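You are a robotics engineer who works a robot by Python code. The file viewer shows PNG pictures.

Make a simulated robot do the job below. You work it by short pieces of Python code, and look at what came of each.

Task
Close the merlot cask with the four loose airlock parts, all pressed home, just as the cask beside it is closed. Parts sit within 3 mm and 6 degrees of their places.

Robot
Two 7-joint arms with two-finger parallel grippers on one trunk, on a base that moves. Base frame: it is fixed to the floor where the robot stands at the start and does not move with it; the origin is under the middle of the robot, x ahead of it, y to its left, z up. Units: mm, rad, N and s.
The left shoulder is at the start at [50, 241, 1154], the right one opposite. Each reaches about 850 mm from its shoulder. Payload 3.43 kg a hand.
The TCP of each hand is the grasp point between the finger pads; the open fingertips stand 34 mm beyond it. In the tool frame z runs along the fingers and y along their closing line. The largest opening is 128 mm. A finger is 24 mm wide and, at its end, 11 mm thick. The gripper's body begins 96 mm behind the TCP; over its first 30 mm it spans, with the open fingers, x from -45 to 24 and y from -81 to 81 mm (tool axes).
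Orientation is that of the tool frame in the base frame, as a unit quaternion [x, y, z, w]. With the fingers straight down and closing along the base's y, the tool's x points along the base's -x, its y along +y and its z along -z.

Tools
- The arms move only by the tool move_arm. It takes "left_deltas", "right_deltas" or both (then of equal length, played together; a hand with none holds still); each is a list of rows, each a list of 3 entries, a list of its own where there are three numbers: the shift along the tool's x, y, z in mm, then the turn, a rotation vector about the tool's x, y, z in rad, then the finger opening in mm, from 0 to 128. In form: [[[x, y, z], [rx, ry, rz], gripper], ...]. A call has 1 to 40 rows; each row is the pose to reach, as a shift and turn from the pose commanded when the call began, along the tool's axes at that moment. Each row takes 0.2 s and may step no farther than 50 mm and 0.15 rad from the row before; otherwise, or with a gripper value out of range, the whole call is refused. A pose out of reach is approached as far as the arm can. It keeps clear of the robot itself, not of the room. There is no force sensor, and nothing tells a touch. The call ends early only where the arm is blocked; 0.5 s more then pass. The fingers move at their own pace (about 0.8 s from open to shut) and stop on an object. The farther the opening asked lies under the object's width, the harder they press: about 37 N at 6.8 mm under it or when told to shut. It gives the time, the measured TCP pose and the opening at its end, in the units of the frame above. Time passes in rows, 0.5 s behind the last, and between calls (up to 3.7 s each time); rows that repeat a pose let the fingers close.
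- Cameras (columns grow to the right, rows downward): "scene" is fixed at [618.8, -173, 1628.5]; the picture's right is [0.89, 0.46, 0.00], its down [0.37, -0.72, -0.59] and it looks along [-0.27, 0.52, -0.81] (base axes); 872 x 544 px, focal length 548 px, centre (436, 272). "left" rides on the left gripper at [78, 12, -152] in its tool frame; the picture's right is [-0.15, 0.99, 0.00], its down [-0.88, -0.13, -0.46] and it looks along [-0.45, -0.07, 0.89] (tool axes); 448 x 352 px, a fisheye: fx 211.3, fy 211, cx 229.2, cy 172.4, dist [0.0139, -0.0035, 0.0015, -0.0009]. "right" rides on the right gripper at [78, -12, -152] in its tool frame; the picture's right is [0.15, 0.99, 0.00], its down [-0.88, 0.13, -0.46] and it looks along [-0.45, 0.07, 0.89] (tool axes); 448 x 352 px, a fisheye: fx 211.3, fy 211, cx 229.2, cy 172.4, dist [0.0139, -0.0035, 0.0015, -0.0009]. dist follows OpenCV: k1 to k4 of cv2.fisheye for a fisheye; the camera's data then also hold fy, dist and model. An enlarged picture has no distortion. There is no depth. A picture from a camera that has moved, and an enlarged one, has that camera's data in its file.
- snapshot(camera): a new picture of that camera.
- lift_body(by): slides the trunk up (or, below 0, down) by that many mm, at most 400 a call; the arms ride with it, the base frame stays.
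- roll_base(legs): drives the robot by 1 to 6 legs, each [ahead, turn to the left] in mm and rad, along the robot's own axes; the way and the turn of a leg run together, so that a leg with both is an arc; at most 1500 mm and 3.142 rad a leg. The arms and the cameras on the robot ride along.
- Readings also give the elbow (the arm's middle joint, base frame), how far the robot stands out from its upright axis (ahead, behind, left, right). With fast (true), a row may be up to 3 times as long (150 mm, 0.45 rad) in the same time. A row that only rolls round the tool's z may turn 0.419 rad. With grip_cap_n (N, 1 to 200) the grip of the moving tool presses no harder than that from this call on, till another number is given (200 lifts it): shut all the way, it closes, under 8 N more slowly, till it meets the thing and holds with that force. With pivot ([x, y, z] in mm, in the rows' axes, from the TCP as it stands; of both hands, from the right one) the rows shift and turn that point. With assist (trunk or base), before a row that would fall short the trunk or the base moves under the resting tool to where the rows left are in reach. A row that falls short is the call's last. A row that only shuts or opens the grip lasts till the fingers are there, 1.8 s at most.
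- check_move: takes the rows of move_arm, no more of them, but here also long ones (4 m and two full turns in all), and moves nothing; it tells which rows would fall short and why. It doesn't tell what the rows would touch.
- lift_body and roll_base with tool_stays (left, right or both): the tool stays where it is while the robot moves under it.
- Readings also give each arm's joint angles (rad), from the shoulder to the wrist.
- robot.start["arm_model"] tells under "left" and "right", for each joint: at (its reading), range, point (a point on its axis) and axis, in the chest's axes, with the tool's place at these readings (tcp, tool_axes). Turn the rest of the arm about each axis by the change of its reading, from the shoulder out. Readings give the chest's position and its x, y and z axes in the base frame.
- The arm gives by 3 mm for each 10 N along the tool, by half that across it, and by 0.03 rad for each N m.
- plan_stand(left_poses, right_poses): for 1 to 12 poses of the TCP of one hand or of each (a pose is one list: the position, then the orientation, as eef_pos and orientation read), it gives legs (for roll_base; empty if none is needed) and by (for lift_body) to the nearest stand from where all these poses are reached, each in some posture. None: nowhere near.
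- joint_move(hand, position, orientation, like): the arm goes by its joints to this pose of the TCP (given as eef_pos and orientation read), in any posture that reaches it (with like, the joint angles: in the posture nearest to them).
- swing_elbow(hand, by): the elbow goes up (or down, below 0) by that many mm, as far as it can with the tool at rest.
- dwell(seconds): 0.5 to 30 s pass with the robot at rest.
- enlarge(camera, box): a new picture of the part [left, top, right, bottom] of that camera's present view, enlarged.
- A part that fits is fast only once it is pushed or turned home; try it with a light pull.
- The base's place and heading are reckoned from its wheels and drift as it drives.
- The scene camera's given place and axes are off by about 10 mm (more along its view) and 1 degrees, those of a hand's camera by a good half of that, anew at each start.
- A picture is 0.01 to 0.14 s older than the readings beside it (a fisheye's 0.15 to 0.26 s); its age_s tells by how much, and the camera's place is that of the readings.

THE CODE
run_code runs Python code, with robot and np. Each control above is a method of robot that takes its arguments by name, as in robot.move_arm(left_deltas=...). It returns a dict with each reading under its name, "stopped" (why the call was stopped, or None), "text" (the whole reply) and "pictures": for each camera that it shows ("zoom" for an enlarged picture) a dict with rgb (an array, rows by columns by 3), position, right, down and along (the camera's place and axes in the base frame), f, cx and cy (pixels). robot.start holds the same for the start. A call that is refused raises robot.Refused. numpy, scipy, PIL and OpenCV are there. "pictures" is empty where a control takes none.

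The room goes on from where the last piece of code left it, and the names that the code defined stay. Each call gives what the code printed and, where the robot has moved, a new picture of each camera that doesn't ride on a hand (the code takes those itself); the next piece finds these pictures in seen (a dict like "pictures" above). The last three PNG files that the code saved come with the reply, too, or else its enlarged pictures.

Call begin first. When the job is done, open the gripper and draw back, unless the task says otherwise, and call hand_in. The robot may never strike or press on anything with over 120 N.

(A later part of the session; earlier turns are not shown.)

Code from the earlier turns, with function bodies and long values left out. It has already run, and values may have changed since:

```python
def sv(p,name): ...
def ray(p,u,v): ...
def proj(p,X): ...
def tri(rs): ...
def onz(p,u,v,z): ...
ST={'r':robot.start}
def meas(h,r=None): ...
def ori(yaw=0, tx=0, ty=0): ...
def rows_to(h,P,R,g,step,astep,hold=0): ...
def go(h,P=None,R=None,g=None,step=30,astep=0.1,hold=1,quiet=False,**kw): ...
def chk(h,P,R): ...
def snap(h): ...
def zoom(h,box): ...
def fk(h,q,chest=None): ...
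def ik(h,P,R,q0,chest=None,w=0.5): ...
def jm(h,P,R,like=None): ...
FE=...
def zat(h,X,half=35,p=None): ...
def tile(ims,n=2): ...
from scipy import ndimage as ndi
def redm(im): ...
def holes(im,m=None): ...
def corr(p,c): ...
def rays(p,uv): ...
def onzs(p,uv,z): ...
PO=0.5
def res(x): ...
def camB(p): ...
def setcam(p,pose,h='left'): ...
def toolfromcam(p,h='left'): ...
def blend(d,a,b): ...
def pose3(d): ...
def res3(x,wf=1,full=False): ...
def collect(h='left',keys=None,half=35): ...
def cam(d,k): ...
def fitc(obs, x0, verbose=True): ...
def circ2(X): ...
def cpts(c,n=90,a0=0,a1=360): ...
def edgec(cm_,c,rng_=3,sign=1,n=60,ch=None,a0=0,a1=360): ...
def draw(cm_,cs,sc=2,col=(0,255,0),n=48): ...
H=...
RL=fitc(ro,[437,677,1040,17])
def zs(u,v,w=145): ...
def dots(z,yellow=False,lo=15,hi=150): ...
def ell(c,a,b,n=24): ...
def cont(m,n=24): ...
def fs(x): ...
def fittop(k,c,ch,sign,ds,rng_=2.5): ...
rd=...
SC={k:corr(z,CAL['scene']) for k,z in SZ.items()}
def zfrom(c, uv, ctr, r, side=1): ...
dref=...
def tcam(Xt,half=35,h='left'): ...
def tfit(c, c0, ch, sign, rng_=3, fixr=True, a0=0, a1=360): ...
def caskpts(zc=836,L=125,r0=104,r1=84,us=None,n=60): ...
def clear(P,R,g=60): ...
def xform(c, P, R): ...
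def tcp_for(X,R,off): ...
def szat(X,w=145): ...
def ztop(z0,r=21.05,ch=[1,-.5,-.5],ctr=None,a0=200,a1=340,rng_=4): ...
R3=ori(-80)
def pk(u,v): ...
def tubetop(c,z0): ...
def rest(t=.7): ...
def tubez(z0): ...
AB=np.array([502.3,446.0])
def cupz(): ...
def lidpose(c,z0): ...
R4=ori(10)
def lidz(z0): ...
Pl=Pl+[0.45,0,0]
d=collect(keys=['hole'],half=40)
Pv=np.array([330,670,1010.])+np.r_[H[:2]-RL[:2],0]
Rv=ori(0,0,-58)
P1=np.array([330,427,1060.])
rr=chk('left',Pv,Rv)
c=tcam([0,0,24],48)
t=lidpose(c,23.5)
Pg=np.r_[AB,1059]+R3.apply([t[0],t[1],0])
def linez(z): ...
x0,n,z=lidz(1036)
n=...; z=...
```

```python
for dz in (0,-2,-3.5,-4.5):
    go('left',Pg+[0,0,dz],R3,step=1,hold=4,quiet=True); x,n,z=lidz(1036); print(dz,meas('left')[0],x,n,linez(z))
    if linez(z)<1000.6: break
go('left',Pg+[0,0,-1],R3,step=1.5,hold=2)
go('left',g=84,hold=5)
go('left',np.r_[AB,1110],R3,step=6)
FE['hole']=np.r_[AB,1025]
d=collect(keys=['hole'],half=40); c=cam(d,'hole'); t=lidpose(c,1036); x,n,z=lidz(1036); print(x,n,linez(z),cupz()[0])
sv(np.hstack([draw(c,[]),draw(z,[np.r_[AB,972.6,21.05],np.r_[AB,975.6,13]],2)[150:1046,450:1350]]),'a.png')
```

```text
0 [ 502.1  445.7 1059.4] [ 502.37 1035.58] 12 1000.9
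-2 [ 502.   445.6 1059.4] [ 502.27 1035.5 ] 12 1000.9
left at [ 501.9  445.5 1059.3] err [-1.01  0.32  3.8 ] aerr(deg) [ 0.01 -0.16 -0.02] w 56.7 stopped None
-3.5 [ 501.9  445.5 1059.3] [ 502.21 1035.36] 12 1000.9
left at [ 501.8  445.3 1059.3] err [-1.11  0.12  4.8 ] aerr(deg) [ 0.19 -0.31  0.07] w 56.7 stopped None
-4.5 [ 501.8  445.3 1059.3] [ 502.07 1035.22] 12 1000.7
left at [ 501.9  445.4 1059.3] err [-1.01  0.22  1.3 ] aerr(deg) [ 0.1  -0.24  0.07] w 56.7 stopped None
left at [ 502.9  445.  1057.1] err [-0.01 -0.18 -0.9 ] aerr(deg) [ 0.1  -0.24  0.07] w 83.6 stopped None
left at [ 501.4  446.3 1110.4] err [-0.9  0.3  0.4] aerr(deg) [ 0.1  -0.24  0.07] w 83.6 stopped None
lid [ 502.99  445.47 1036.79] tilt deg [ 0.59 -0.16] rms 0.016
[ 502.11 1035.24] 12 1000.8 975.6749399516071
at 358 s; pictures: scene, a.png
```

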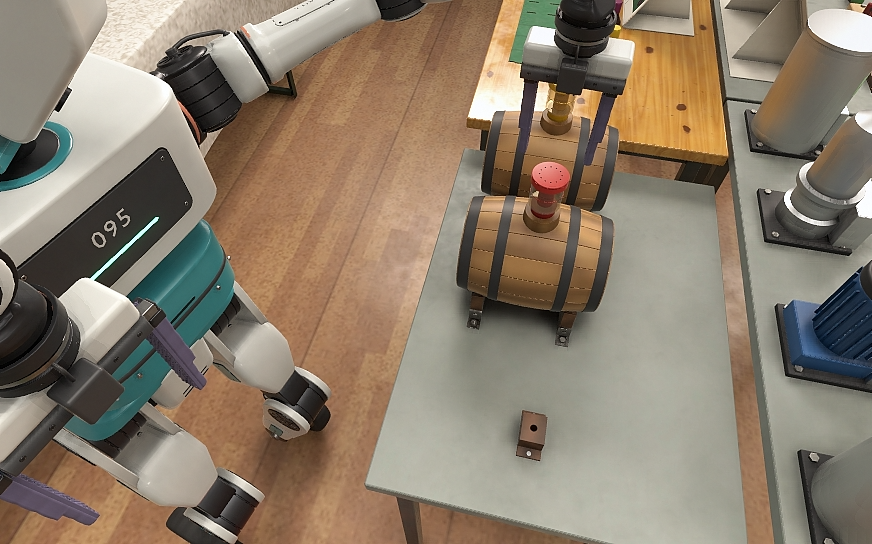

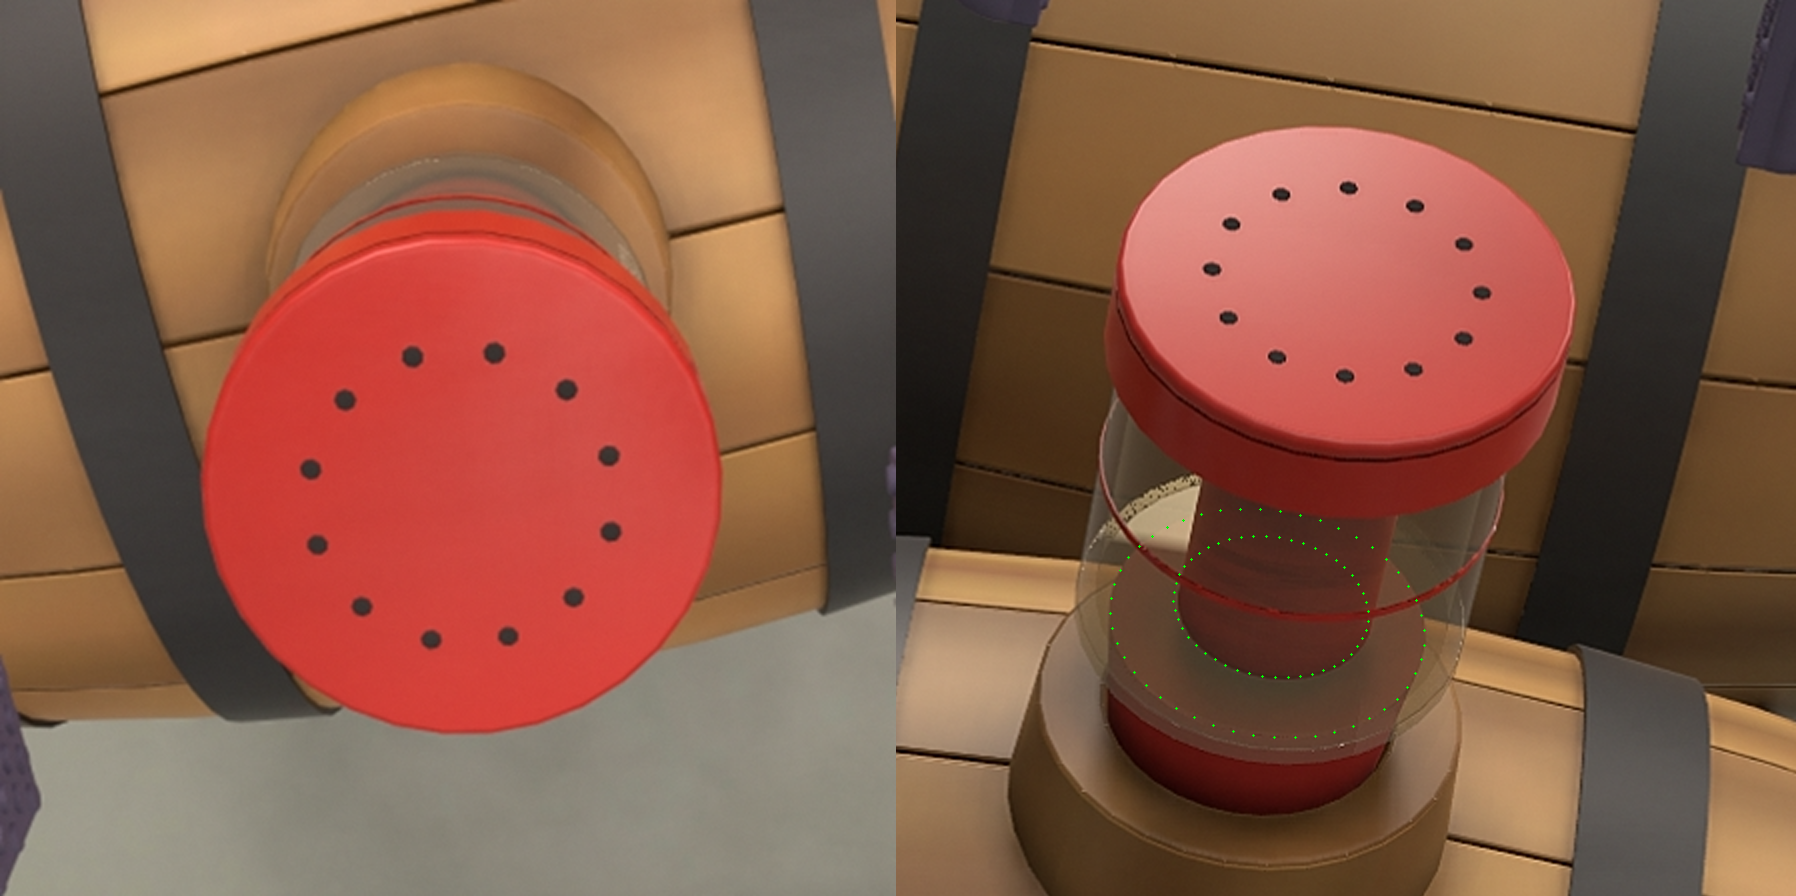

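```python
go('left',[340,400,1130],ori(0),g=128,step=25,astep=.12)
rest(10)
x,n,z=lidz(1036); print(x,n,linez(z),cupz()[0])
zr=szat(np.r_[RL[:2],1015]); print('ref lid in scene now',circ2(onzs(zr,dots(zr,True) if False else proj(zr,onzs(SC['ref'],rd,RL[2]))-PO,RL[2])))
sv(np.hstack([z['rgb'][:,200:672],draw(zr,[np.r_[RL[:3],28.6]],1)[:,200:672]]),'a.png')
print(ST['r']['text'])
```

```text
left at [ 340.2  400.  1129.4] err [ 0.2  0.  -0.6] aerr(deg) [ 0.23 -0.11  0.  ] w 127.8 stopped None
[ 502.11 1035.21] 12 1000.8 975.6759769417962
ref lid in scene now [443.77 688.75  17.05]
time: 370.9
left_eef_pos: [340.3, 400.0, 1129.5]
left_orientation: [0.001, 1.0, 0.002, 0.0]
left_gripper_width: 127.8
left_joint angles: [2.372, 1.358, -1.81, 1.918, 1.929, -2.021, 0.62]
left_elbow: [110.7, 537.1, 1230.3]
right_eef_pos: [299.6, -150.3, 1150.0]
right_orientation: [0.0, 1.0, 0.0, 0.0]
right_gripper_width: 127.9
right_joint angles: [2.14, 0.74, -1.414, 2.086, -0.922, 1.803, -1.681]
right_elbow: [254.0, -435.6, 1304.4]
trunk travel left (down, up): [-346.0, 55.0]
robot x, y, heading: [-0.5, 0.9, -0.004]
stands out: [388.0, 280.0, 603.0, 498.0]
chest position: [0.7, 0.4, 1172.2]
chest axes: [[1.0, 0.0, 0.0], [0.0, 1.0, 0.0], [0.0, 0.0, 1.0]]
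at 371 s; pictures: scene, a.png
```

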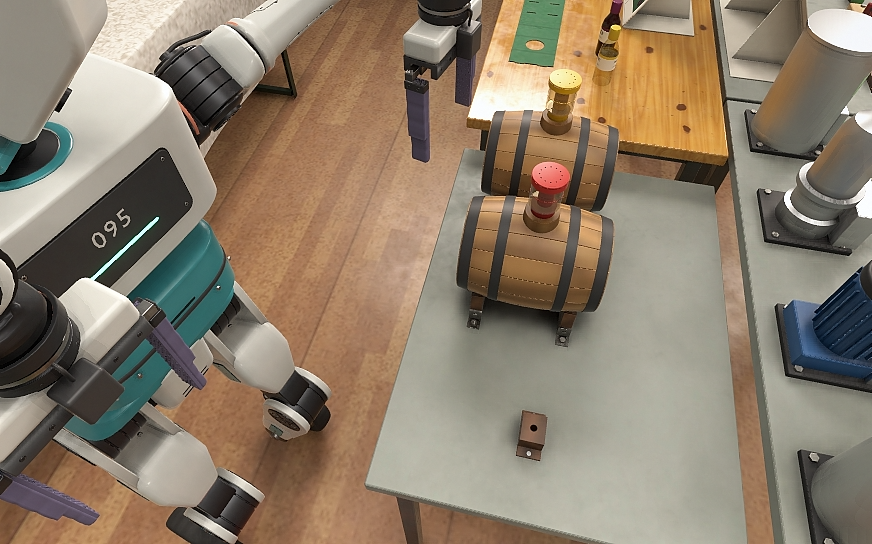

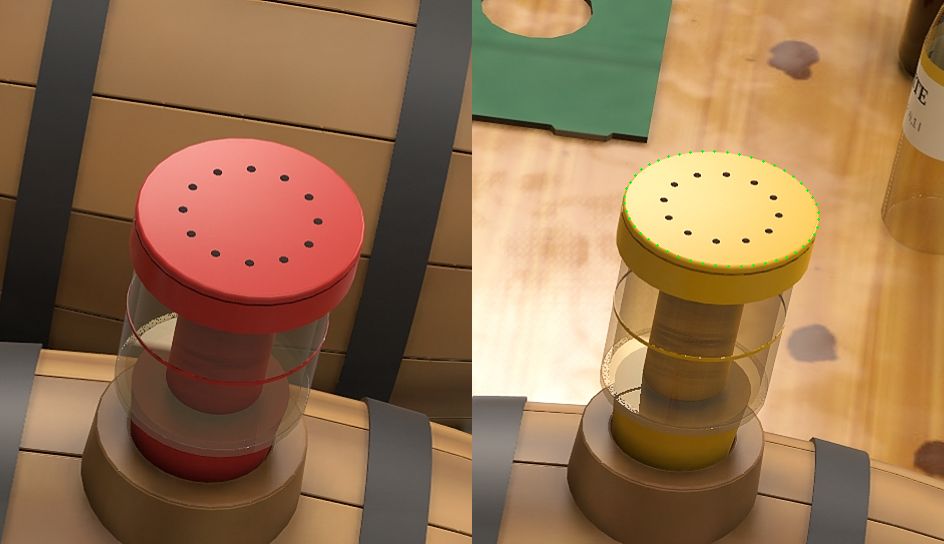

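Request:
hand_in()

```text
Handed in.
```

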